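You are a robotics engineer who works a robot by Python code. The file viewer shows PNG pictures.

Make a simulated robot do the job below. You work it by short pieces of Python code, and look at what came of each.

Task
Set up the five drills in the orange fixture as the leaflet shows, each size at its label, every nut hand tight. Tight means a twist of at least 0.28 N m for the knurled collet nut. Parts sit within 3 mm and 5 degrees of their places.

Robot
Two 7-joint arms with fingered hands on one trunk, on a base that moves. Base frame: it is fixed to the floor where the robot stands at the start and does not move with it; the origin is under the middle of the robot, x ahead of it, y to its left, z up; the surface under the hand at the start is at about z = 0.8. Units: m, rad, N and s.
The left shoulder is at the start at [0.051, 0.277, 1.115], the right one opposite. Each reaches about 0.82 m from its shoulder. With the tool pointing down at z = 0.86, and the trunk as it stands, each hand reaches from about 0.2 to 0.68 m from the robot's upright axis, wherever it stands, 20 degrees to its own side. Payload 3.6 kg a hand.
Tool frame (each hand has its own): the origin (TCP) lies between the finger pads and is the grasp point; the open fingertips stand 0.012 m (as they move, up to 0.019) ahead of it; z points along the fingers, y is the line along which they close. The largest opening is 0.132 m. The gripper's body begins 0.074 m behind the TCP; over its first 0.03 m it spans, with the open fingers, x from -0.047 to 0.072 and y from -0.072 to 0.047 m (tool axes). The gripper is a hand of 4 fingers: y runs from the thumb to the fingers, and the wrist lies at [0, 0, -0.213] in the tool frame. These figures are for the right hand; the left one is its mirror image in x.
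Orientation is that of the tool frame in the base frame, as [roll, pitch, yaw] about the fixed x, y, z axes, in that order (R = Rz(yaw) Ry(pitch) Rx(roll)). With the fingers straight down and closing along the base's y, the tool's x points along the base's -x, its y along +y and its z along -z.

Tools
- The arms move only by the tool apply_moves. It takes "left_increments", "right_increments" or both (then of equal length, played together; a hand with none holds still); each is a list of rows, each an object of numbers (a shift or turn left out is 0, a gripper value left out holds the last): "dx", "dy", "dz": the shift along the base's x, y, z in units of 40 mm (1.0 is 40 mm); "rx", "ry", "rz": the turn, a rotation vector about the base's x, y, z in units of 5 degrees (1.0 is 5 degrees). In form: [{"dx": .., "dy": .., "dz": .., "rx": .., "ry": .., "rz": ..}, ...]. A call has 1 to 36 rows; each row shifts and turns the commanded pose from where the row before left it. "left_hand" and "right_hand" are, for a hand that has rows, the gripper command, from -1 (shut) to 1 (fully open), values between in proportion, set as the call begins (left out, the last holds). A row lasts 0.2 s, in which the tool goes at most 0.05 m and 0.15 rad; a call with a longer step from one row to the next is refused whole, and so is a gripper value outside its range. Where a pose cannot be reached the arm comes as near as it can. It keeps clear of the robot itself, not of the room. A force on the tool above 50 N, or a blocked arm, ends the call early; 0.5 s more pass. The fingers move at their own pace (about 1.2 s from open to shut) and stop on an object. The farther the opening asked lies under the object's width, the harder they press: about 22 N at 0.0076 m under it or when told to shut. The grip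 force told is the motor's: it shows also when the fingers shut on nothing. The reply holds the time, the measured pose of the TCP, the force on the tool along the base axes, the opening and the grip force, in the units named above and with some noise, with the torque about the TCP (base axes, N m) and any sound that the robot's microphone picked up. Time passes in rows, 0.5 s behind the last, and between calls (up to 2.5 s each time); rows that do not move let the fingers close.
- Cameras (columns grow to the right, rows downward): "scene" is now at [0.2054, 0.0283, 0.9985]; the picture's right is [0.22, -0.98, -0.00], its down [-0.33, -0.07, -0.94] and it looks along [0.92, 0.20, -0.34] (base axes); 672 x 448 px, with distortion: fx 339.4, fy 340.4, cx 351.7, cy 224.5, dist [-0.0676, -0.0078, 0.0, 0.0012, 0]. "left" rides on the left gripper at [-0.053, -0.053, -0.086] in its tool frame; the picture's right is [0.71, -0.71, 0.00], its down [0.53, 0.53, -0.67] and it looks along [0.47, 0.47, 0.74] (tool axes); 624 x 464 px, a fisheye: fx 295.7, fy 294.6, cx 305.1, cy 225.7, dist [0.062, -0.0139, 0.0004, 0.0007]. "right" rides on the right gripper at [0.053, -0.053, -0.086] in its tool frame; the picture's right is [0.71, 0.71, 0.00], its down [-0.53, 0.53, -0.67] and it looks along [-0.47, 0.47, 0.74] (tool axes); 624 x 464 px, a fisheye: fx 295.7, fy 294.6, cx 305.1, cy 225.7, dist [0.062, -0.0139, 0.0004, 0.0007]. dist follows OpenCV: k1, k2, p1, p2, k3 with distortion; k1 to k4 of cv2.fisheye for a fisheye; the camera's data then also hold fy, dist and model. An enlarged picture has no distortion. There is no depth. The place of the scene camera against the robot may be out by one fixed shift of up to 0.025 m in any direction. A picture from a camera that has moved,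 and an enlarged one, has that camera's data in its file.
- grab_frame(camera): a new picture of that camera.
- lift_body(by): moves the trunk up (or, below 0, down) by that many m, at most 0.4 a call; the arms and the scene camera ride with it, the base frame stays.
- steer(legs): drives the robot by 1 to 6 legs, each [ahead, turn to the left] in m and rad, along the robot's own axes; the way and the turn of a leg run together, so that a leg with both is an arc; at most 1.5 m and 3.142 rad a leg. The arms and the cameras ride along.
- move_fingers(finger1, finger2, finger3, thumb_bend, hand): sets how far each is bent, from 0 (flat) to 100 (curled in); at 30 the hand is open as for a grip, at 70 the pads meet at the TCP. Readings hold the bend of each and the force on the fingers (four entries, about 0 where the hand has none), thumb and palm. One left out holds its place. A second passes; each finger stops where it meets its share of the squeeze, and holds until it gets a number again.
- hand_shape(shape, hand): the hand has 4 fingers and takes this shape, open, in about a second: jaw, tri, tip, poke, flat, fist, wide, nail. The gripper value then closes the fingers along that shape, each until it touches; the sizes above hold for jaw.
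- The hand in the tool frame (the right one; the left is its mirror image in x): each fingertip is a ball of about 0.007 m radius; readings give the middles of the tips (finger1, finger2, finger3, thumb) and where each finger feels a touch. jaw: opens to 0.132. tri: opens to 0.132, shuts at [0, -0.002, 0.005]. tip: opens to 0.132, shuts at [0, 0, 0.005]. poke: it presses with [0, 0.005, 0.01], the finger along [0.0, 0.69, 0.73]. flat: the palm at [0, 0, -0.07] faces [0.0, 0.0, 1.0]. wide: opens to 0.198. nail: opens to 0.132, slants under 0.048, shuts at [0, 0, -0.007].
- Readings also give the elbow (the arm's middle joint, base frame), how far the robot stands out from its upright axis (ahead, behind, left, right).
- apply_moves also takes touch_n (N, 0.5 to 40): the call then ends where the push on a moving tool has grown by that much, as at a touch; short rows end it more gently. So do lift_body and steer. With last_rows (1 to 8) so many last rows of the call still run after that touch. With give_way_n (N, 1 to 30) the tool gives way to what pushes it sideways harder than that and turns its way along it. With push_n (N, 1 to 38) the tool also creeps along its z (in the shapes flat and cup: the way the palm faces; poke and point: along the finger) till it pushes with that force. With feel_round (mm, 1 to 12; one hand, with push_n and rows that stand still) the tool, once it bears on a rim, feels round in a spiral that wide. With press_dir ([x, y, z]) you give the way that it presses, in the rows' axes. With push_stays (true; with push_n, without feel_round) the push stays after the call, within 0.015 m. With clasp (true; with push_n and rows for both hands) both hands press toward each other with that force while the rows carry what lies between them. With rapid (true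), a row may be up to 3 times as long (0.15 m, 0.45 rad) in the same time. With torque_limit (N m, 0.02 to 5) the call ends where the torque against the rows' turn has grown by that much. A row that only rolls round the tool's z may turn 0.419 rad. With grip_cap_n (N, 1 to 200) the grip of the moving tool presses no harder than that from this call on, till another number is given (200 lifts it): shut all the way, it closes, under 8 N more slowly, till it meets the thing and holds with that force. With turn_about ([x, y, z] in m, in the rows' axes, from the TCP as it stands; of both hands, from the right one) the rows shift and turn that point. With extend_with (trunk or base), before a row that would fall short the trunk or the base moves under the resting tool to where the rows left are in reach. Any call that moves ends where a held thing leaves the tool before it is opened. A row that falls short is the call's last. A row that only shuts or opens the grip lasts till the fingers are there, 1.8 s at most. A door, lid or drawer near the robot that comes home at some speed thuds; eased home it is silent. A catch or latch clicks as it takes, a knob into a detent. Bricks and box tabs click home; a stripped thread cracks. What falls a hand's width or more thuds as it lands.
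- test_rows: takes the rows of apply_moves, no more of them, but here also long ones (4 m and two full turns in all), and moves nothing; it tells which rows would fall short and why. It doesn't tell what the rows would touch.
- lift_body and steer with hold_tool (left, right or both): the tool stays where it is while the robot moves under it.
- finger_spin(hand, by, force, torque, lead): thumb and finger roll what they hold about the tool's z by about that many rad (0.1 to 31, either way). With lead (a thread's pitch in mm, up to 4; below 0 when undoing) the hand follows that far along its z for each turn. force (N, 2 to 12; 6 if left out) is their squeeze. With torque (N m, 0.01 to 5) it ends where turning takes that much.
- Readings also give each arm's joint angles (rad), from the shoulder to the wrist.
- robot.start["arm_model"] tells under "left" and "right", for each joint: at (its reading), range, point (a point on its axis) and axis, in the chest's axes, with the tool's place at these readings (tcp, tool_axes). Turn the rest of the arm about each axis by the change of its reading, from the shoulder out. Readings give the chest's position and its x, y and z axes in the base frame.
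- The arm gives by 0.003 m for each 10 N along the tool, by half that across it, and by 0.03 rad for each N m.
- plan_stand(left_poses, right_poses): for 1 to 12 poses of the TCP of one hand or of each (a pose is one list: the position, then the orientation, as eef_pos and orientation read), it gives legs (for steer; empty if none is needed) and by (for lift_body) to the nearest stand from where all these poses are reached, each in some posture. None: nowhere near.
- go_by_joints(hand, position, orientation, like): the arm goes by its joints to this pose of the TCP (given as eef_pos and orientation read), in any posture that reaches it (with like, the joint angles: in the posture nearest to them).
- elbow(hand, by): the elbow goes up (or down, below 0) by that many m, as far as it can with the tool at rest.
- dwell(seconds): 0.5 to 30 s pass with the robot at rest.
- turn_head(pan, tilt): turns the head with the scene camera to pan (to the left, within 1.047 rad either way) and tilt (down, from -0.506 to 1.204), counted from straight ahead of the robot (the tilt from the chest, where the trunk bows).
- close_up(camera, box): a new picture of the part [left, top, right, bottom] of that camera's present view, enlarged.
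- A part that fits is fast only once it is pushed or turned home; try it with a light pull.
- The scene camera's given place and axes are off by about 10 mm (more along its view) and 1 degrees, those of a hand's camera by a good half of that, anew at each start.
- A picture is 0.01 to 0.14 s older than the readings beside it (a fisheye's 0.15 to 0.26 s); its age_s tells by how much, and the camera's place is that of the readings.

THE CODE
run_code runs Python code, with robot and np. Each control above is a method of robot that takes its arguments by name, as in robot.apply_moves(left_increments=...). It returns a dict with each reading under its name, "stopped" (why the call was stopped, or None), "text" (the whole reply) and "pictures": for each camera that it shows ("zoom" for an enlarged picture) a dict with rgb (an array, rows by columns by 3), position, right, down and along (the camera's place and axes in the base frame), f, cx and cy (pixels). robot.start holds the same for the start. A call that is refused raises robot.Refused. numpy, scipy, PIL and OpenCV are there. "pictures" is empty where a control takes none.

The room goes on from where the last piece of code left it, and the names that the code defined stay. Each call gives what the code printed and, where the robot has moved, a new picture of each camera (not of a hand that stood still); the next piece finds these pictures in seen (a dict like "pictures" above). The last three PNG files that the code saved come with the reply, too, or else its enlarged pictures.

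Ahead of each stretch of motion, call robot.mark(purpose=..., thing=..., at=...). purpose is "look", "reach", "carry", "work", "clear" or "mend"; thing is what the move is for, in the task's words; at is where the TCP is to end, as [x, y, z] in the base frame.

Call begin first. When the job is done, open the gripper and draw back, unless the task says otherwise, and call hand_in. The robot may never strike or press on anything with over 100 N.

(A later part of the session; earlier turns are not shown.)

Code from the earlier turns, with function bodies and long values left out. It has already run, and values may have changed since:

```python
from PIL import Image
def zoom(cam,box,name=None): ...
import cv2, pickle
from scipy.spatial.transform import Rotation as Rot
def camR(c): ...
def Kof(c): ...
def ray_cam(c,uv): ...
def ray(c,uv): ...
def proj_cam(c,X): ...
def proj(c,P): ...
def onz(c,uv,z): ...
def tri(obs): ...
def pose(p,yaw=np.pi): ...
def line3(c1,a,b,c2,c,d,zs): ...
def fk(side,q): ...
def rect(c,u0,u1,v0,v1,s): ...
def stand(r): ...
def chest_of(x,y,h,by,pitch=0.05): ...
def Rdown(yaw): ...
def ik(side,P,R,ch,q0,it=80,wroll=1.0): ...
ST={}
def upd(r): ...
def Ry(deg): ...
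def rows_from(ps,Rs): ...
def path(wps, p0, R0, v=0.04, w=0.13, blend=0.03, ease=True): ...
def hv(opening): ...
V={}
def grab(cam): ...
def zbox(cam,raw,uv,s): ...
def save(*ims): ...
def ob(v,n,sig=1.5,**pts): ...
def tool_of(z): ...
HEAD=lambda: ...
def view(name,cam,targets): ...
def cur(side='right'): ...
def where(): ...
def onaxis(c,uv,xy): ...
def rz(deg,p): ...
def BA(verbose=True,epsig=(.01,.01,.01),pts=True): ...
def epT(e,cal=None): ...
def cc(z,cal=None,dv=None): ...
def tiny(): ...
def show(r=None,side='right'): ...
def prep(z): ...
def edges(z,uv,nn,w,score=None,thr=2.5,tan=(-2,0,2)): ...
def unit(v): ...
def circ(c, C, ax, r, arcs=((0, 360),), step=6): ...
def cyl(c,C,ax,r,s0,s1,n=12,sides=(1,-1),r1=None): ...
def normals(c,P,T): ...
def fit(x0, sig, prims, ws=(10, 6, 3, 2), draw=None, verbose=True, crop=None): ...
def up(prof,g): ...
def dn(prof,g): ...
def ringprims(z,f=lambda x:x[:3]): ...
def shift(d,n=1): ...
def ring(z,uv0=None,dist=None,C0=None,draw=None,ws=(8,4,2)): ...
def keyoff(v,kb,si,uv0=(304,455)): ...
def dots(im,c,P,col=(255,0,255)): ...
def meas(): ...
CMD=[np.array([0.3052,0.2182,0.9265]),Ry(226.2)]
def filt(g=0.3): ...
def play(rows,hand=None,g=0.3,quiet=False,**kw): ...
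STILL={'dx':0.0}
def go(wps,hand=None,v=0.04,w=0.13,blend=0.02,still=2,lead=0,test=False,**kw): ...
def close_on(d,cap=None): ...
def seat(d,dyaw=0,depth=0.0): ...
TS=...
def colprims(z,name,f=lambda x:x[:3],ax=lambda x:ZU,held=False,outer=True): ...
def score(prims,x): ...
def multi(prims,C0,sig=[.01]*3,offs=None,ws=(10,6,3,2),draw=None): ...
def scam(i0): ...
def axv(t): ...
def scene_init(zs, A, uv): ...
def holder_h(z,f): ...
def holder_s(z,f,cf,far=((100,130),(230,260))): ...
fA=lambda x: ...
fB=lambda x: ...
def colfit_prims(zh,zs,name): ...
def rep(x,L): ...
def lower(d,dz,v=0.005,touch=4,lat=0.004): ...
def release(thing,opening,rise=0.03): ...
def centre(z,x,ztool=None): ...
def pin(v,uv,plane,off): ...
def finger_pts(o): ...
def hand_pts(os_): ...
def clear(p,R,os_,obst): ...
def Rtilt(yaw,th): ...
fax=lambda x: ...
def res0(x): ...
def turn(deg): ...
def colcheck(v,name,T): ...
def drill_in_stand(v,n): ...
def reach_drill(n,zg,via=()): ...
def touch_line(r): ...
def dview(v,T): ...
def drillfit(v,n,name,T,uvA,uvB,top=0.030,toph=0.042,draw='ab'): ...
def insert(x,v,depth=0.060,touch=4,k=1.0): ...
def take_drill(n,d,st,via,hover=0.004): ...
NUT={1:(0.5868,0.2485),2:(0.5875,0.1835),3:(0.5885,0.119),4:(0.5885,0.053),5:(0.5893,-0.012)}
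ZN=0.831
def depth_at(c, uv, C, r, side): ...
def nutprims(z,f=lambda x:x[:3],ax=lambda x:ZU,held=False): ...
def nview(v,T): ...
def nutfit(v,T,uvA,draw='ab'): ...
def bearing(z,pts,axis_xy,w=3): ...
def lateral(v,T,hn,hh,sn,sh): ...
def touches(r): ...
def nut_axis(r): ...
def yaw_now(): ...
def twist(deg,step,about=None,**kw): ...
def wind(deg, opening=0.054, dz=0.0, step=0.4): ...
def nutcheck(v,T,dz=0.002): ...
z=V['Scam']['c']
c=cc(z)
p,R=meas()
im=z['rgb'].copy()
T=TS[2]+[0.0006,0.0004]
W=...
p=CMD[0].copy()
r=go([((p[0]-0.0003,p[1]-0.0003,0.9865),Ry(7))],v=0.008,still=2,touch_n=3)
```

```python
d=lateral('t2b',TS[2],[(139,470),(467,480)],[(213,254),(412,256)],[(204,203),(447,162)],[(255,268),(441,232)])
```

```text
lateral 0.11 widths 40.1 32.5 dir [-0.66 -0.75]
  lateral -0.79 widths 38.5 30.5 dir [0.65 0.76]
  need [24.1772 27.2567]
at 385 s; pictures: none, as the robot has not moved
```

```python
r=lower(np.array([-0.0002,-0.0009]),-0.023,v=0.005,touch=3.5); touch_line(r)
nview('t2c',TS[2])
```

```text
t 387.3 | pos [0.3006, 0.4005, 0.967] F [-0.2, 1.9, 0.4] T [-0.01, -0.02, 0.05] open 0.0355 grip 15.6 ff [14.0, 14.1, 14.6, 0.1, 15.5, 0.0]
   q [1.325, 0.538, -1.159, 1.641, 1.401, -1.632, -2.632] elb [0.4431, 0.1501, 1.1652] base [-0.0377, 0.1066, 0.865] chest z 1.2032
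   >> ["stopped in row 7 (right hand): the force on the tool changed by as much as was asked; the commanded pose now lies on the row's line, as far along as the tool got"]
   cmd [301.4  399.8  967.13] yaw 6.77 lean [-0.    0.06] | meas [301.1 400.2 967.1] [-0.01  0.17]
   ['right_touch: [[0.0203, -0.0001, 0.0048], [-0.0007, 0.0198, 0.005], [-0.0198, 0.0, 0.0042], [-0.0007, -0.0199, 0.0057]]']
at 387 s; pictures: scene, right, a.png, b.png
```

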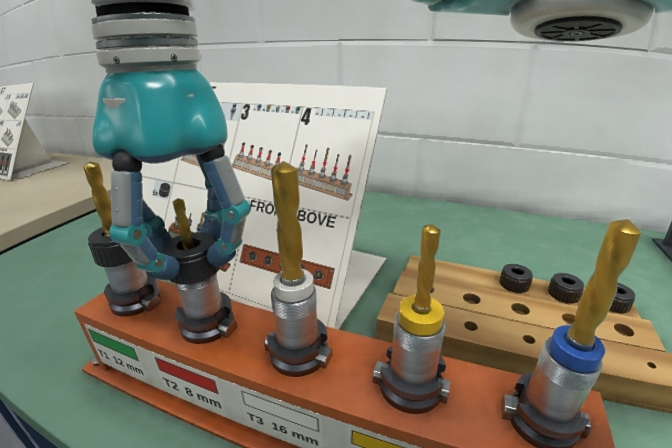

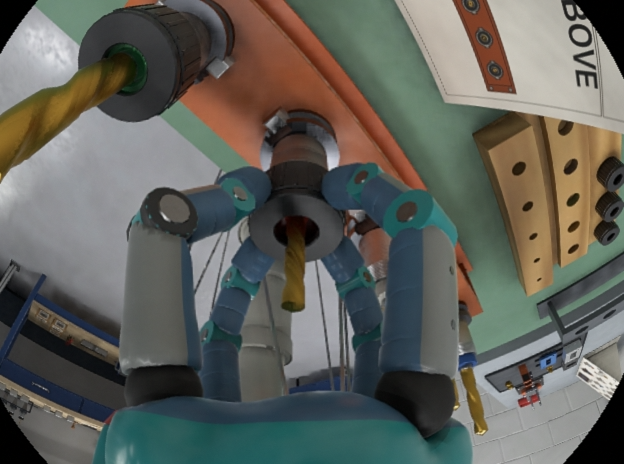

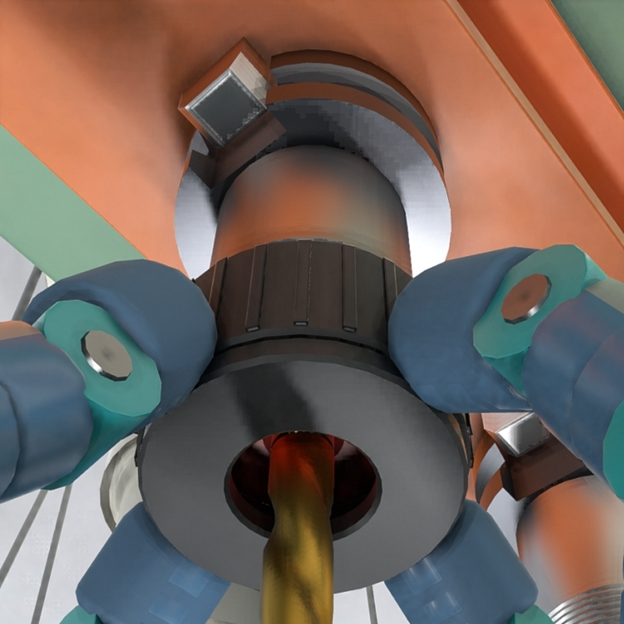

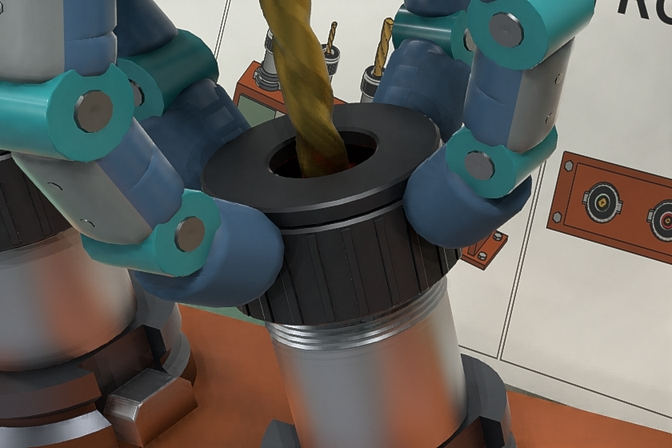

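```python
robot.mark(purpose='work',thing='collet nut on T2',at=[0.3014,0.400,0.962])
TOT=0
r=twist(-300,0.2,push_n=4,torque_limit=0.25); touch_line(r); TOT+=300
nview('t2d',TS[2])
```

```text
t 393.3 | pos [0.301, 0.4013, 0.9643] F [0.3, 1.8, 2.4] T [-0.02, -0.07, 0.03] open 0.0355 grip 16.2 ff [14.9, 14.9, 14.3, 0.0, 15.2, 0.1]
   q [1.016, 0.295, -0.705, 1.625, 0.99, -2.032, 2.436] elb [0.3971, 0.1525, 1.0634] base [-0.0377, 0.1066, 0.865] chest z 1.2032
   turned -300 yaw 66.5 dz -1.59 meas [301.3 400.5 965.5] cmd [301.4 400.  965.5]
   ['right_touch: [[0.0204, 0.0, 0.0053], [0.0004, 0.02, 0.005], [-0.0202, 0.0007, 0.0049], [-0.0003, -0.0205, 0.0058]]']
at 393 s; pictures: scene, right, a.png, b.png
```

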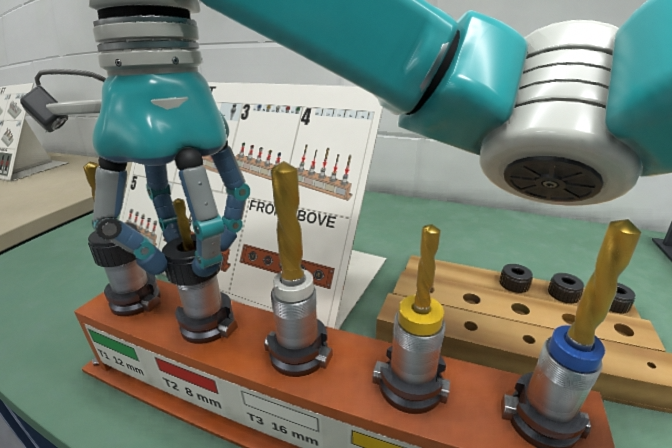

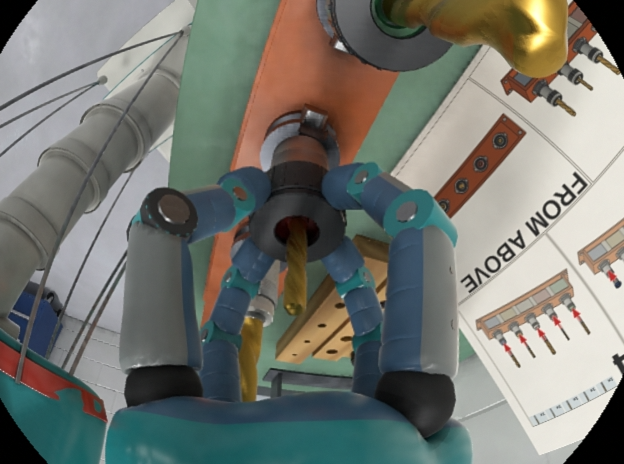

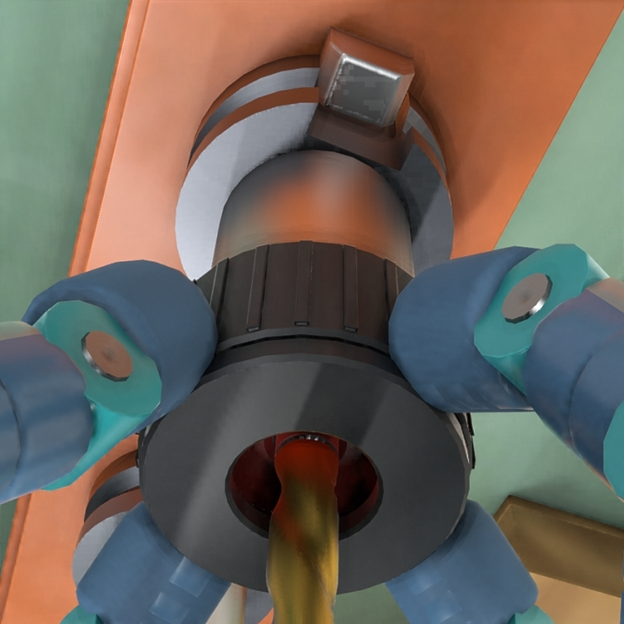

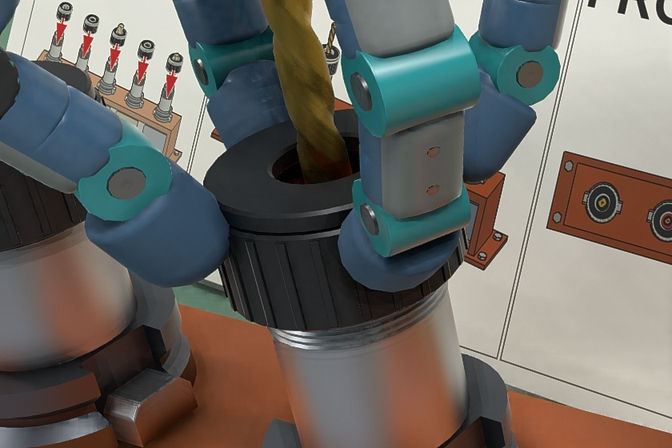

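```python
r=wind(296)
by=1.26-ST['right_elbow'][2]
r=upd(robot.elbow(hand='right',by=round(by,3))); show(r); filt(0.5)
d,t=nutcheck('t2e',TS[2],dz=0)
```

```text
t 398.0 | pos [0.3013, 0.4012, 0.9642] F [0.1, -0.1, 0.2] T [-0.02, -0.01, 0.01] open 0.0533 grip 0.0 ff [0.1, 0.0, 0.0, 0.0, 0.0, 0.0]
   q [1.389, 0.565, -1.251, 1.641, 1.47, -1.552, -2.559] elb [0.4478, 0.1508, 1.1842] base [-0.0377, 0.1066, 0.865] chest z 1.2007
   cmd [301.38 400.   965.54] yaw 2.69 lean [-0.17  0.11] | meas [301.5 400.8 965.2] [-0.26  0.15]
t 399.2 | pos [0.3013, 0.4012, 0.964] F [0.9, 0.1, -0.9] T [0.03, -0.04, 0.0] open 0.0533 grip 0.1 ff [0.0, 0.0, 0.0, 0.0, 0.1, 0.0]
   q [1.621, 0.602, -1.573, 1.641, 1.681, -1.281, -2.557] elb [0.4418, 0.1572, 1.2537] base [-0.0377, 0.1066, 0.865] chest z 1.2047
   fit: n 77 of 98 med 0.32 inl 0.94
[301.7128 398.0572 966.2849] tool [-0.5092  1.6811 -0.7553]
corr [ 0.5982 -0.155  -0.0039]
at 399 s; pictures: scene, right, a.png, b.png
```

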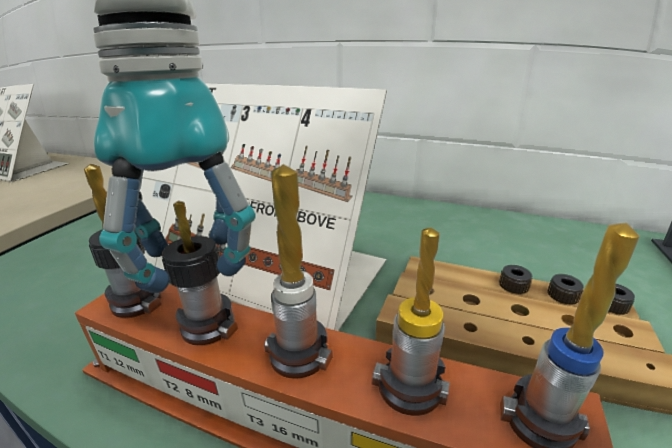

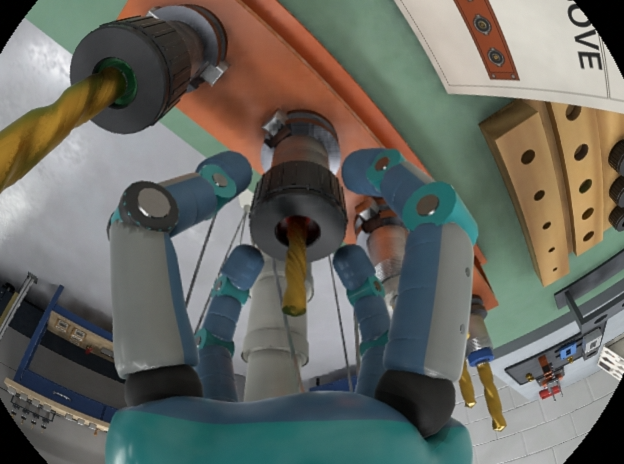

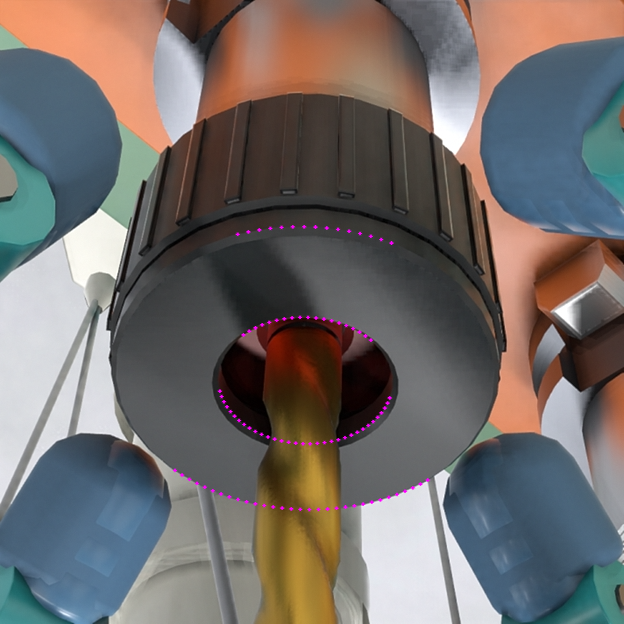

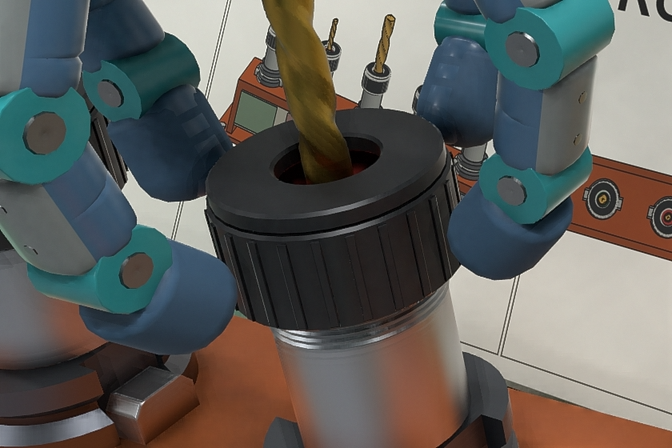

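```python
def stroke(d,t,zt,deg,step,cap=14,push=2,lim=0.25):
    global TOT
    dd=np.array([0.7*d[0],0.7*d[1],zt-t[2]])
    assert np.linalg.norm(dd)<0.005, dd
    r=close_on(dd,cap=cap); print('   axis',nut_axis(r)*1000)
    assert ST['right_grip_force']>0.7*cap
    kw=dict(torque_limit=lim); 
    if push: kw['push_n']=push
    y0=yaw_now(); r=twist(-deg,step,**kw); TOT+=deg if not r['stopped'] else (y0-yaw_now())%360; print('   TOT',TOT); return r
r=stroke(d,t,0.0005,298,0.25)
if not r['stopped'] and ST['right_elbow'][2]>1.12:
    r=wind(298); d,t=nutcheck('t2f',TS[2],dz=0)
```

```text
t 400.5 | pos [0.3014, 0.4006, 0.9646] F [0.8, 0.6, -0.9] T [0.03, 0.0, 0.03] open 0.035 grip 9.9 ff [7.5, 9.2, 8.4, 0.1, 9.6, 0.0]
   q [1.621, 0.604, -1.569, 1.641, 1.681, -1.283, -2.56] elb [0.4421, 0.1547, 1.2566] base [-0.0377, 0.1066, 0.865] chest z 1.2046
   cmd [301.9  400.15 966.2 ] yaw 2.65 lean [-0.24  0.13] | meas [301.7 400.2 965.1] [-0.26  0.17]
   tips [[0.0242, 0.0, 0.0047], [-0.0003, 0.0234, 0.0056], [-0.0249, -0.0003, 0.0051], [0.0004, -0.0239, 0.0049]]
   axis [-1.1647 -0.3199]
t 405.2 | pos [0.3023, 0.4014, 0.9631] F [-0.3, 1.7, 3.0] T [-0.03, -0.01, 0.08] open 0.0357 grip 14.0 ff [12.5, 13.4, 12.7, 0.1, 15.0, 0.0]
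   q [1.63, 0.597, -1.585, 1.63, 1.693, -1.276, 2.635] elb [0.4411, 0.1591, 1.2621] base [-0.0377, 0.1066, 0.865] chest z 1.2046
   turned -298 yaw 64.6 dz -1.33 meas [302.4 400.9 963.8] cmd [302.  400.4 963.8]
   TOT 598
t 409.6 | pos [0.3008, 0.4006, 0.962] F [0.0, -0.2, 0.4] T [0.01, -0.02, -0.01] open 0.0537 grip 0.0 ff [0.0, 0.0, 0.1, 0.0, 0.0, 0.0]
   q [1.55, 0.593, -1.463, 1.63, 1.618, -1.382, -2.56] elb [0.4453, 0.1565, 1.2297] base [-0.0377, 0.1066, 0.865] chest z 1.2001
   cmd [302.05 400.38 963.8 ] yaw 2.63 lean [-0.25 -0.15] | meas [301.5 400.5 963.1] [-0.13 -0.51]
   fit: n 77 of 98 med 0.26 inl 0.94
[301.1575 398.7533 965.2515] tool [-1.1435  1.6274 -2.13  ]
corr [-0.0373 -0.1294  0.0011]
at 410 s; pictures: scene, a.png, b.png
```

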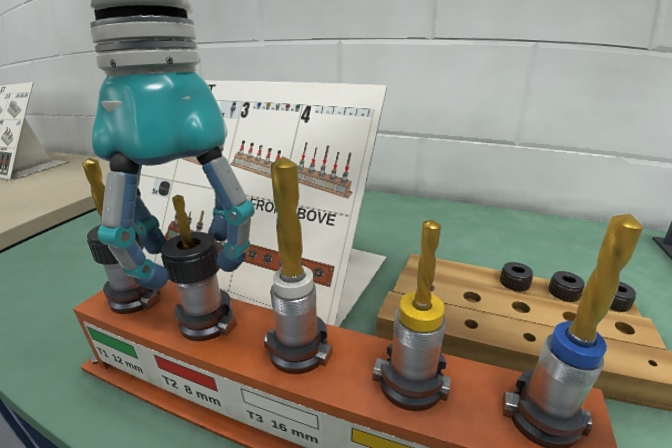

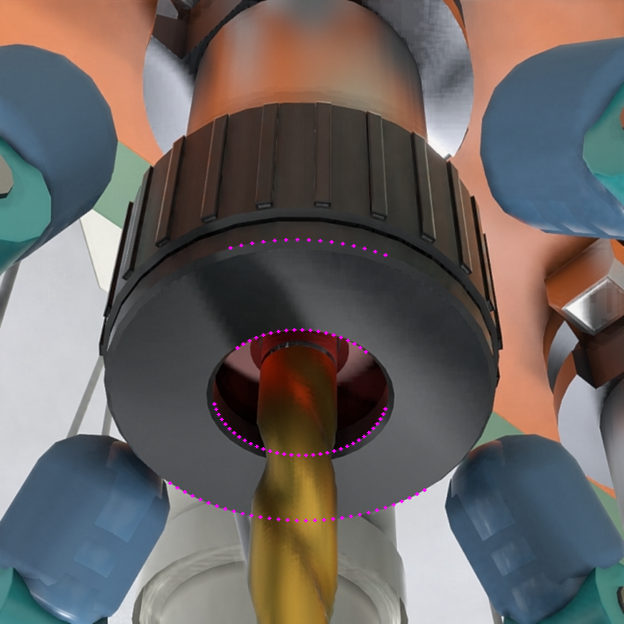

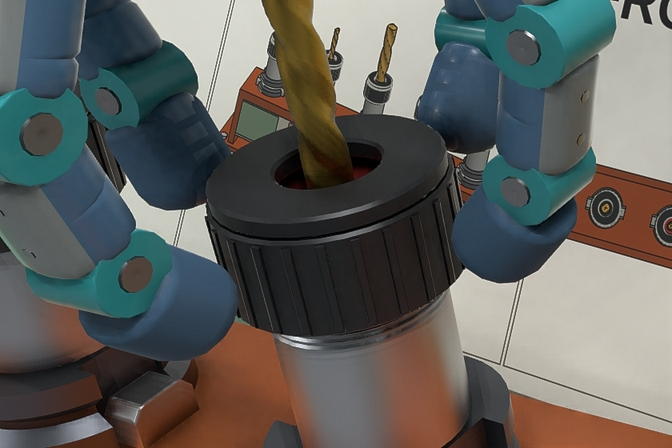

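```python
def wind(deg,opening=0.054,dz=0.0,step=0.40):
    n=int(np.ceil(abs(np.radians(deg))/step)); ax=-CMD[1][:,2]
    rows=[STILL,dict(dz=dz/0.04) if dz else STILL]+[dict(rx=ax[0]*deg/n/5,ry=ax[1]*deg/n/5,rz=ax[2]*deg/n/5)]*n+[STILL]
    return play(rows,hand=hv(opening),g=0)
r=stroke(d,t,0.0005,298,0.25)
if not r['stopped'] and ST['right_elbow'][2]>1.12:
    r=wind(298,dz=0.002); d,t=nutcheck('t2g',TS[2],dz=0)
```

```text
t 411.7 | pos [0.3019, 0.4, 0.9645] F [-2.5, -1.2, -2.2] T [-0.01, 0.03, 0.06] open 0.0362 grip 13.9 ff [10.9, 12.0, 11.6, 0.1, 12.3, 0.0]
   q [1.552, 0.595, -1.461, 1.63, 1.621, -1.386, -2.56] elb [0.4461, 0.1579, 1.2341] base [-0.0377, 0.1066, 0.865] chest z 1.2001
   cmd [301.97 400.35 966.05] yaw 2.65 lean [-0.24 -0.23] | meas [301.8 400.5 965.2] [-0.21 -0.42]
   tips [[0.0238, -0.0004, 0.0045], [-0.0005, 0.0235, 0.0046], [-0.0235, 0.0001, 0.0059], [0.0004, -0.0239, 0.0053]]
   axis [ 0.506 -0.301]
t 416.4 | pos [0.3018, 0.4, 0.9625] F [-2.5, -1.0, 1.8] T [-0.01, 0.02, 0.03] open 0.0362 grip 14.5 ff [11.6, 13.1, 13.0, 0.0, 14.5, 0.0]
   q [1.461, 0.579, -1.346, 1.632, 1.534, -1.477, 2.646] elb [0.4474, 0.1534, 1.207] base [-0.0377, 0.1066, 0.865] chest z 1.2001
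   turned -298 yaw 64.7 dz -2.36 meas [301.9 399.9 962.8] cmd [302.  400.2 962.8]
   TOT 896
t 421.5 | pos [0.3005, 0.3996, 0.9614] F [1.0, -0.3, 0.1] T [-0.03, 0.0, 0.0] open 0.0544 grip 0.1 ff [0.0, 0.0, 0.0, 0.0, 0.0, 0.0]
   q [1.478, 0.585, -1.374, 1.637, 1.548, -1.456, -2.555] elb [0.4501, 0.1507, 1.2118] base [-0.0377, 0.1066, 0.865] chest z 1.2012
   cmd [301.95 400.22 964.8 ] yaw 2.66 lean [ 0.02 -0.26] | meas [301.1 399.3 963.1] [ 0.06 -0.26]
   fit: n 76 of 98 med 0.27 inl 0.97
[299.4642 397.1617 963.7147] tool [-2.3695  1.6644 -0.0116]
corr [-1.2594 -0.2291 -0.0004]
at 422 s; pictures: scene, a.png, b.png
```

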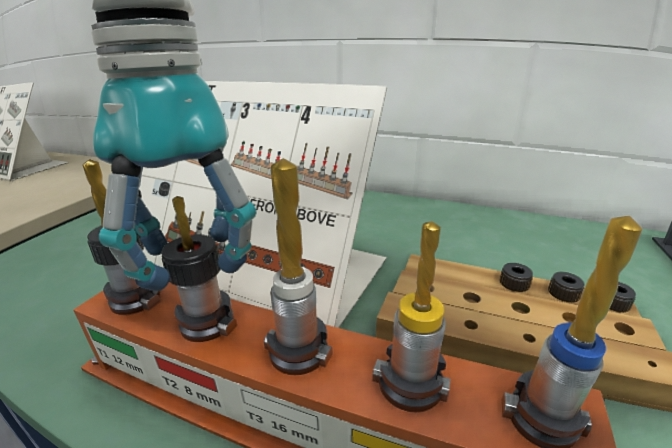

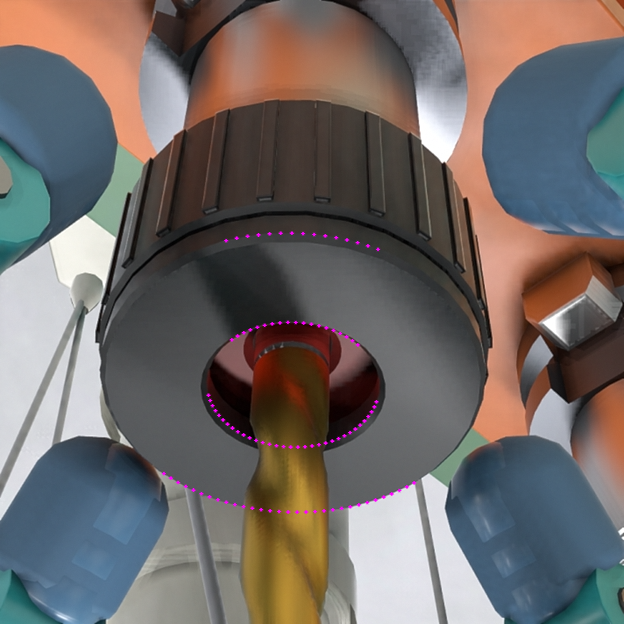

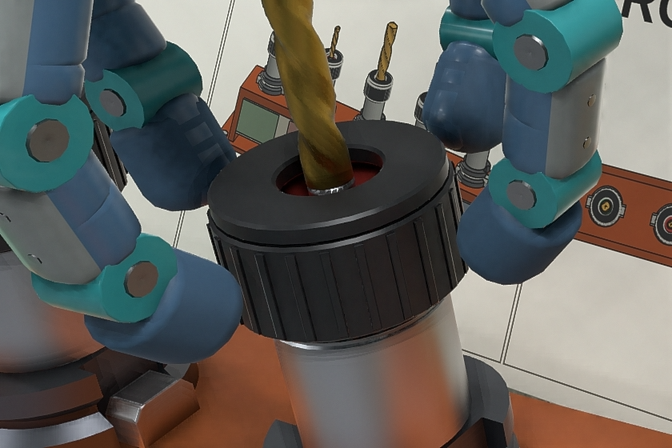

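```python
r=stroke(d,t,0.001,298,0.22)
if not r['stopped'] and ST['right_elbow'][2]>1.10:
    r=wind(300,dz=0.002); d,t=nutcheck('t2h',TS[2],dz=0)
```

```text
t 423.0 | pos [0.3017, 0.4008, 0.9623] F [-0.3, 1.1, -0.5] T [0.02, 0.06, 0.02] open 0.0359 grip 14.4 ff [9.7, 10.8, 10.0, 0.0, 11.4, 0.1]
   q [1.48, 0.583, -1.374, 1.637, 1.55, -1.456, -2.555] elb [0.446, 0.1525, 1.2128] base [-0.0377, 0.1066, 0.865] chest z 1.2012
   cmd [301.16 400.08 965.1 ] yaw 2.77 lean [ 0.04 -0.26] | meas [301.4 400.1 963.4] [ 0.07 -0.26]
   tips [[0.0237, -0.0008, 0.0053], [-0.0001, 0.0242, 0.0049], [-0.0239, 0.0006, 0.0048], [-0.0005, -0.024, 0.0051]]
   axis [-0.245  -0.4048]
t 428.3 | pos [0.3008, 0.4008, 0.9608] F [1.4, 2.0, 1.4] T [0.01, -0.02, 0.06] open 0.0364 grip 14.1 ff [12.3, 13.6, 11.6, 0.0, 14.3, 0.1]
   q [1.3, 0.52, -1.134, 1.632, 1.375, -1.662, 2.628] elb [0.4411, 0.1477, 1.158] base [-0.0377, 0.1066, 0.865] chest z 1.2012
   turned -298 yaw 64.7 dz -1.47 meas [301.  400.6 962. ] cmd [301.1 400.2 962. ]
   TOT 1194
t 433.0 | pos [0.2996, 0.4003, 0.9625] F [-0.2, -1.2, -0.2] T [-0.02, 0.01, 0.03] open 0.0543 grip 0.1 ff [0.0, 0.0, 0.0, 0.0, 0.1, 0.1]
   q [1.428, 0.567, -1.309, 1.635, 1.499, -1.511, -2.588] elb [0.4495, 0.1527, 1.1994] base [-0.0377, 0.1066, 0.865] chest z 1.2032
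   cmd [301.11 400.23 963.97] yaw 4.77 lean [ 0.22 -0.15] | meas [299.6 400.  963.3] [ 0.16 -0.29]
   fit: n 78 of 98 med 0.24 inl 0.94
[299.626  398.2264 962.1851] tool [-0.0304  1.4007  0.9402]
corr [1.0571 0.1911 0.0024]
at 433 s; pictures: scene, a.png, b.png
```

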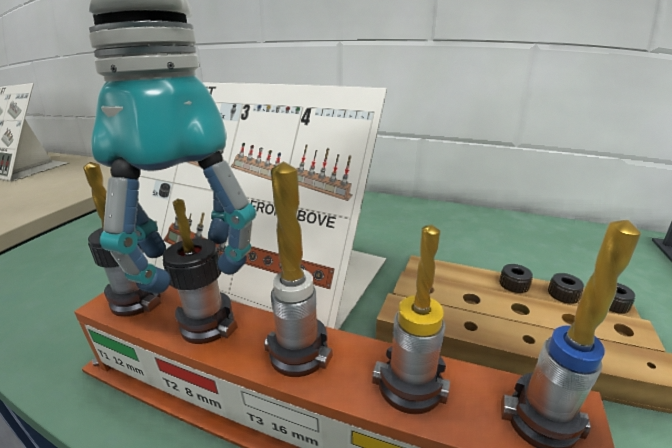

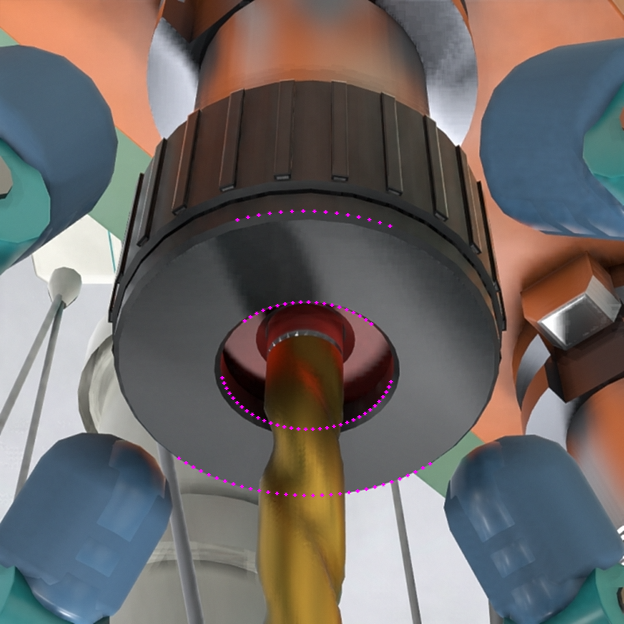

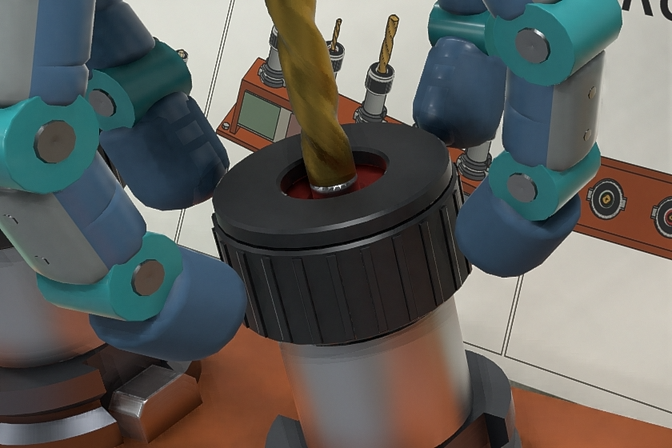

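```python
def twist2(steps,**kw):
    rows=[dict(rz=-np.degrees(s)/5) for s in steps]; deg=-np.degrees(sum(steps)); R0=CMD[1].copy(); q0=ST['right_joint angles'][6]; z0=meas()[0][2]
    r=upd(robot.apply_moves(right_increments=rows,**kw)); p,R=meas()
    done=-np.degrees(ST['right_joint angles'][6]-q0) if r['stopped'] else deg
    if r['stopped']: done+=(np.degrees(Rot.from_matrix(R@R0.T).as_rotvec()[2])-done+180)%360-180
    CMD[1]=Rot.from_euler('z',done,degrees=True).as_matrix()@R0; CMD[0][2]=p[2]; filt(0.3); show(r)
    global TOT; TOT-=done
    print('   turned',round(done,1),'TOT',round(TOT),'yaw',round(yaw_now(),1),'dz',round((p[2]-z0)*1000,2),'meas',np.round(p*1000,1)); return r
r=close_on(np.array([0.0007,0.0001,0]),cap=11); print(nut_axis(r)*1000)
assert ST['right_grip_force']>8
r=twist2([0.19]*17+[0.105]*19,push_n=2,torque_limit=0.25); touch_line(r); tiny()
```

```text
t 434.6 | pos [0.2996, 0.4008, 0.9626] F [0.4, 0.7, -1.2] T [-0.02, 0.02, 0.06] open 0.0362 grip 11.3 ff [9.3, 9.6, 8.8, 0.1, 11.2, 0.0]
   q [1.426, 0.567, -1.309, 1.634, 1.499, -1.511, -2.59] elb [0.4466, 0.155, 1.1957] base [-0.0377, 0.1066, 0.865] chest z 1.2032
   cmd [301.25 400.23 963.66] yaw 4.79 lean [ 0.21 -0.19] | meas [299.9 400.  962.9] [ 0.17 -0.26]
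   tips [[0.0249, 0.0002, 0.0038], [-0.0002, 0.0244, 0.0044], [-0.0243, -0.0003, 0.005], [0.0002, -0.0245, 0.0055]]
[ 0.6509 -0.2005]
t 442.3 | pos [0.3009, 0.4006, 0.9605] F [1.1, 2.3, 2.7] T [0.02, -0.02, 0.19] open 0.0362 grip 11.6 ff [9.5, 10.8, 9.2, 0.1, 11.4, 0.1]
   q [1.19, 0.463, -0.99, 1.634, 1.253, -1.784, 2.384] elb [0.4331, 0.1485, 1.1208] base [-0.0377, 0.1066, 0.865] chest z 1.2032
   >> ['stopped in row 35 (right hand): the torque grew by the amount asked; the commanded pose is now the measured one']
   turned -287.9 TOT 1482 yaw 76.9 dz -1.75 meas [300.5 400.1 961.2]
   ['right_touch: [[0.0208, 0.0004, 0.0044], [-0.0002, 0.0197, 0.0051], [-0.0205, 0.0007, 0.0052], [0.0005, -0.0195, 0.0048]]']
at 442 s; pictures: scene, right, t.png
```

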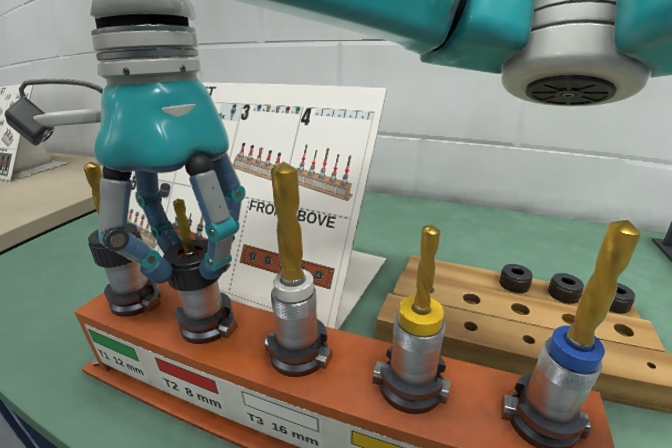

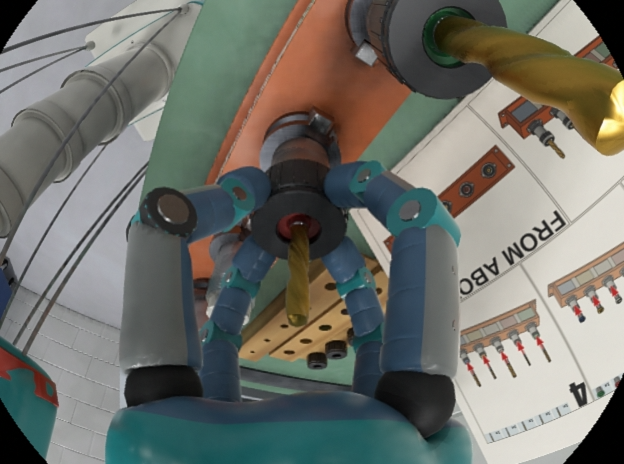

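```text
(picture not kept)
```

```python
r=twist2([0.025]*16,torque_limit=0.26,grip_cap_n=15,right_hand=-1); touch_line(r); tiny()
```

```text
t 444.6 | pos [0.3007, 0.4007, 0.9604] F [1.1, -0.9, 2.8] T [0.02, 0.01, 0.33] open 0.0371 grip 15.2 ff [12.9, 15.3, 13.9, 0.1, 16.0, 0.1]
   q [1.218, 0.476, -1.031, 1.628, 1.286, -1.747, 2.484] elb [0.4365, 0.1498, 1.1363] base [-0.0377, 0.1066, 0.865] chest z 1.2047
   >> ['stopped in row 5 (right hand): the torque grew by the amount asked; the commanded pose is now the measured one']
   turned -5.2 TOT 1487 yaw 71.7 dz 0.33 meas [301.1 400.1 961.5]
   ['right_touch: [[0.0208, 0.0003, 0.0036], [-0.0005, 0.0214, 0.0043], [-0.0201, -0.0002, 0.0035], [0.0001, -0.0201, 0.0053]]']
at 445 s; pictures: scene, right, t.png
```

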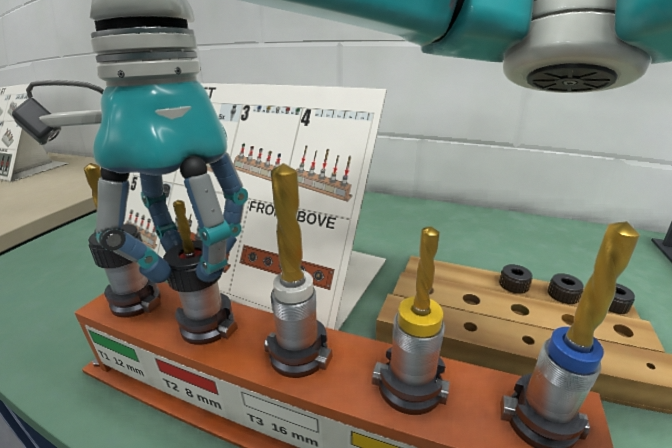

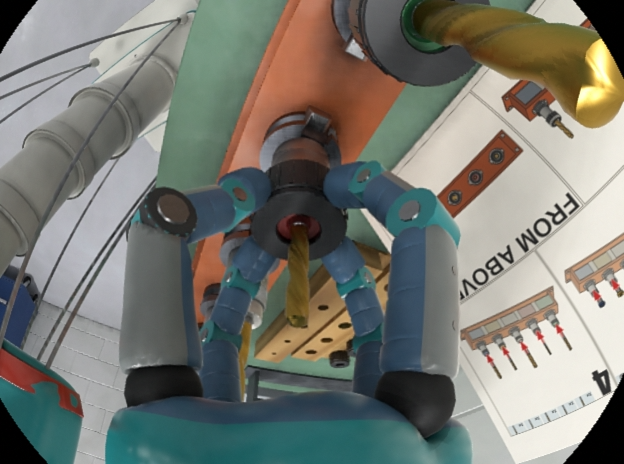

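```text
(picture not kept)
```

```python
r=upd(robot.dwell(seconds=0.6)); print([l for l in r['text'].split('\n') if l.startswith('right_') and ('torque' in l or 'force' in l)])
t=robot.test_rows(right_increments=[STILL]); print(t['text'][:600]); tiny()
```

```text
['right_contact_force: [0.5, -1.2, 1.4]', 'right_mean force: [1.48, -0.62, 1.85]', 'right_ft_torque: [0.0, -0.04, 0.3]', 'right_grip_force: 15.3', 'right_finger forces: [12.8, 15.5, 14.0, 0.0, 16.0, 0.0]']
every row is in reach
right fingertips at the last pose, as now bent (base frame): [[0.309, 0.424, 0.956], [0.324, 0.393, 0.955], [0.293, 0.379, 0.956], [0.279, 0.408, 0.955]]
at 445 s; pictures: scene, t.png
```

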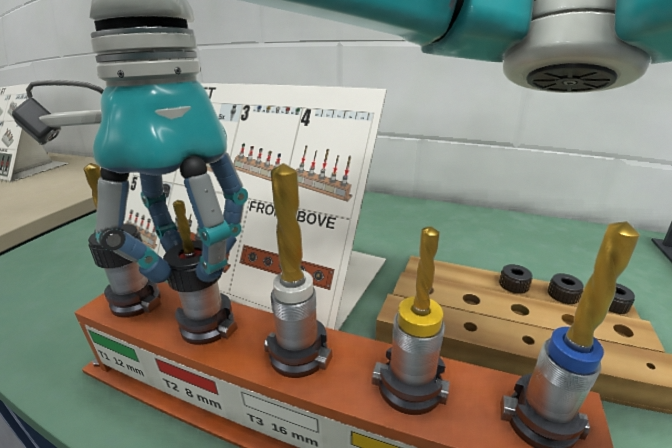

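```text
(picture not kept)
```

```python
r=play([dict(rz=-1.0/5)]*3+[STILL,STILL],torque_limit=0.3); tiny()
```

```text
t 447.1 | pos [0.3006, 0.4008, 0.9605] F [0.6, -1.2, 0.7] T [0.01, -0.02, 0.47] open 0.0371 grip 15.3 ff [13.2, 15.8, 14.3, 0.0, 16.2, 0.1]
   q [1.216, 0.475, -1.028, 1.628, 1.283, -1.752, 2.531] elb [0.4375, 0.1507, 1.134] base [-0.0377, 0.1066, 0.865] chest z 1.2047
   cmd [300.99 400.3  961.64] yaw 68.72 lean [ 0.19 -0.05] | meas [300.9 400.6 961.9] [ 0.16 -0.26]
at 447 s; pictures: scene, t.png
```

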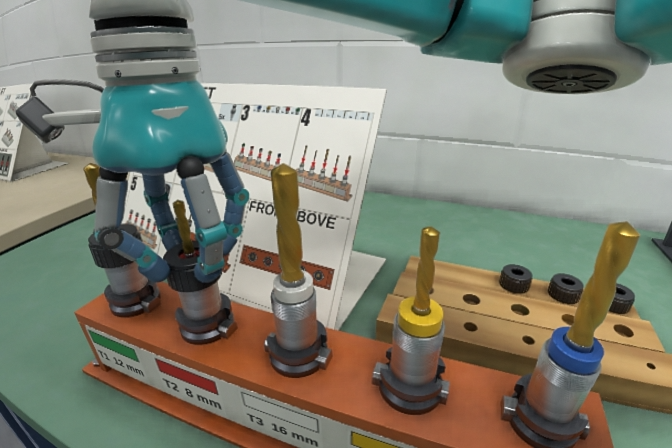

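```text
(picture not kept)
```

```python
p=CMD[0].copy()
robot.mark(purpose='clear',thing='collet nut on T2',at=[p[0],p[1],1.078])
r=go([((p[0],p[1],1.078),Ry(115))],hand=hv(0.062),lead=2,v=0.035,blend=0.006,still=0,quiet=True); show(r)
assert not r['stopped'] and ST['right_eef_pos'][2]>1.07
N=NUT[3]; robot.mark(purpose='reach',thing='collet nut for T5',at=[N[0],N[1],0.831])
turn(-17.5)
print(ST['head pan, tilt'], yaw_now())
W=[((0.43,0.24,1.06),Ry(140)),((0.575,0.125,0.91),Ry(215)),((N[0],N[1],0.85),Ry(226))]
go(W,v=0.04,blend=0.02,test=True); tiny()
```

```text
t 450.2 | pos [0.3015, 0.3979, 1.079] F [-0.5, 0.4, 0.0] T [0.0, 0.02, -0.03] open 0.0619 grip 0.0 ff [0.0, 0.0, 0.1, 0.0, 0.1, 0.0]
   q [1.536, 0.599, -1.089, 1.634, 1.623, -1.751, 1.794] elb [0.447, 0.1529, 1.2376] base [-0.0377, 0.1066, 0.865] chest z 1.2023
t 452.1 | pos [0.366, 0.2963, 1.0788] F [0.4, 0.3, 0.2] T [0.02, 0.01, -0.01] open 0.0619 grip 0.2 ff [0.1, 0.0, 0.0, 0.0, 0.0, 0.0]
   q [1.536, 0.595, -1.089, 1.632, 1.621, -1.751, 1.787] elb [0.4325, 0.0225, 1.2434] base [-0.0457, 0.1211, 0.561] chest z 1.2034
   now [ 365.9018  296.2993 1079.386 ]
[-0.497, 0.452] 97.09033600871732
21 rows: every row is in reach
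at 452 s; pictures: scene, right, left, t.png
```

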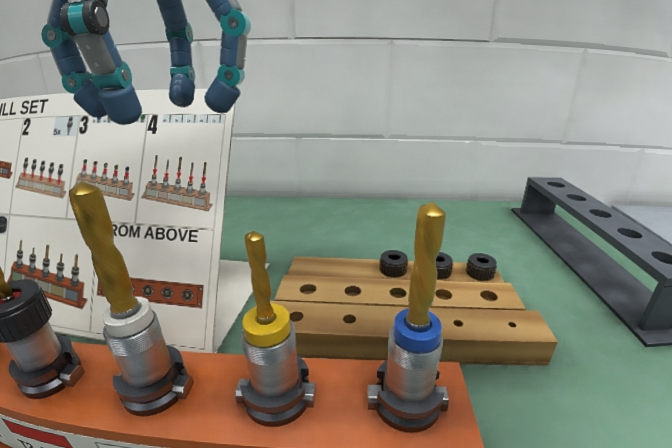

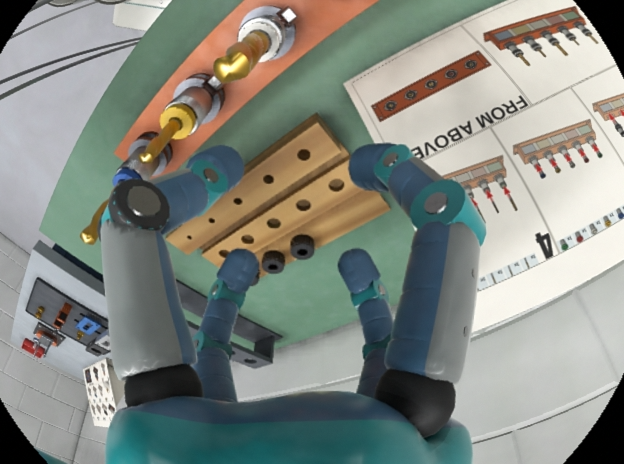

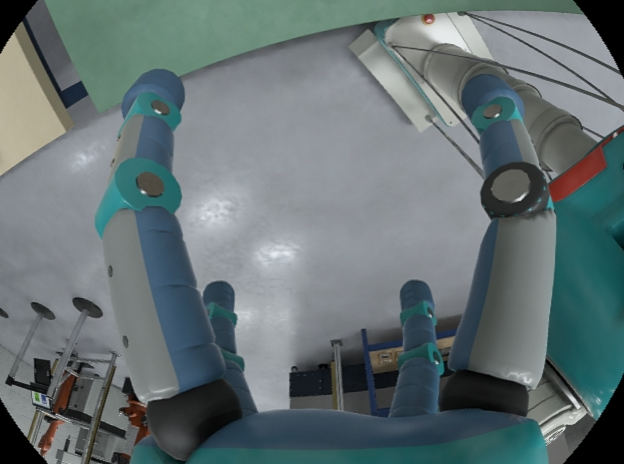

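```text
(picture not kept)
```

```python
r=go(W,v=0.04,blend=0.02,still=2)
view('Rn3','right',{'c':((*N[:2],ZN),130)}); z=V['Rn3']['c']
x=multi(nutprims(z),[N[0],N[1],ZN-0.0005],sig=[.005]*3,draw='a.png'); print(x*1000); d=centre(z,x,ztool=0.0013)
```

```text
t 456.4 | pos [0.588, 0.1183, 0.8468] F [0.2, -0.2, -0.7] T [0.03, -0.03, 0.01] open 0.0619 grip 0.0 ff [0.0, 0.0, 0.0, 0.1, 0.1, 0.0]
   q [1.054, 0.897, -1.189, 1.26, 1.398, -1.335, -1.251] elb [0.439, -0.119, 1.1338] base [-0.0456, 0.121, 0.561] chest z 1.2029
   cmd [588.32 118.75 849.51] yaw 226.0 lean [-0.08  0.  ] | meas [587.9 118.2 848.4] [-0.27  0.  ]
   fit: n 98 of 98 med 0.16 inl 0.96
[589.7604 121.942  830.7915]
corr [  2.3039   2.0583 -16.8394]
at 456 s; pictures: scene, right, a.png
```

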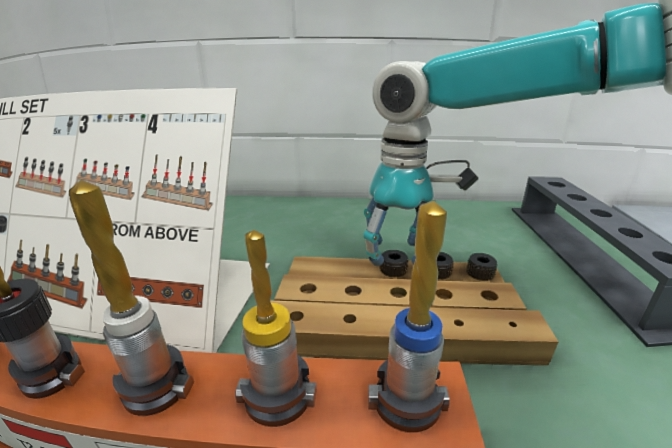

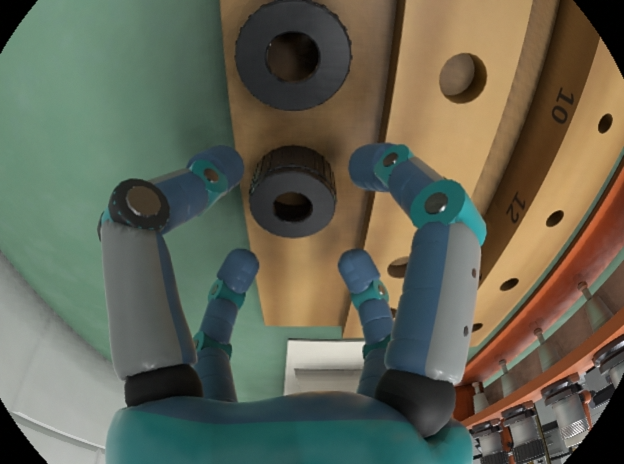

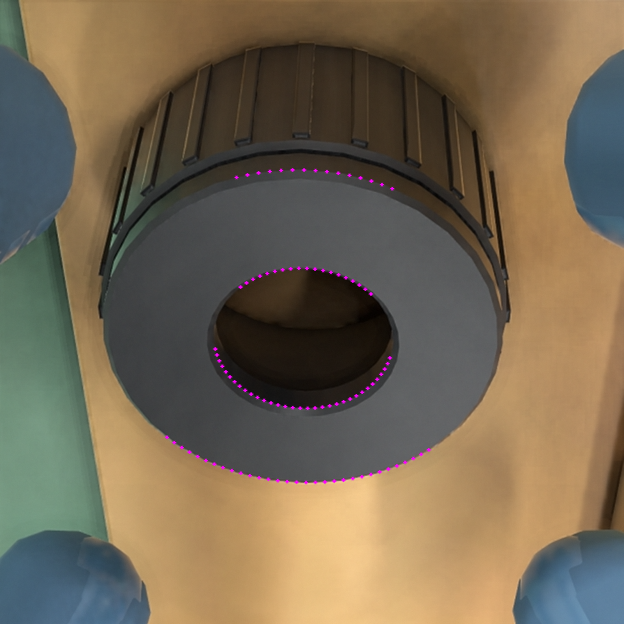

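```python
p=CMD[0]+d
r=go([((p[0],p[1],CMD[0][2]-0.006),None),(p,None)],v=0.012,blend=0.003,still=1,quiet=True)
r=close_on(np.zeros(3),cap=16); touch_line(r); print(nut_axis(r)*1000)
view('Rn3b','right',{'c':((300,205),150)}); z=V['Rn3b']['c']; p,R=tool_of(z)
x=multi(nutprims(z,held=True),p,sig=[.005]*3,draw='a.png'); print('tool',R.T@(x[:3]-p)*1000)
view('S5','scene',{'c':((*TS[5],0.99),130)}); Image.fromarray(V['S5']['c']['rgb']).save('b.png')
```

```text
t 458.9 | pos [0.5904, 0.1206, 0.8303] F [0.7, 0.0, -0.8] T [-0.02, 0.03, 0.02] open 0.0369 grip 11.1 ff [7.7, 8.7, 8.3, 0.0, 8.2, 0.1]
   q [1.038, 0.864, -1.194, 1.208, 1.384, -1.309, -1.272] elb [0.4378, -0.117, 1.1249] base [-0.0456, 0.1211, 0.561] chest z 1.202
   cmd [590.39 120.6  831.82] yaw 225.97 lean [-0.13 -0.02] | meas [590.4 120.1 831. ] [-0.18 -0.06]
   tips [[0.0233, -0.0003, 0.0048], [0.0002, 0.0244, 0.0053], [-0.0237, 0.0, 0.005], [-0.0003, -0.0239, 0.0053]]
   ['right_touch: [[0.0192, 0.0003, 0.0051], [-0.0006, 0.0194, 0.005], [-0.0203, 0.0, 0.0043], [0.0008, -0.0187, 0.005]]']
[-0.5921  0.3274]
   fit: n 82 of 82 med 0.2 inl 0.99
tool [-1.2429  1.939   1.4033]
at 459 s; pictures: scene, right, a.png, b.png
```

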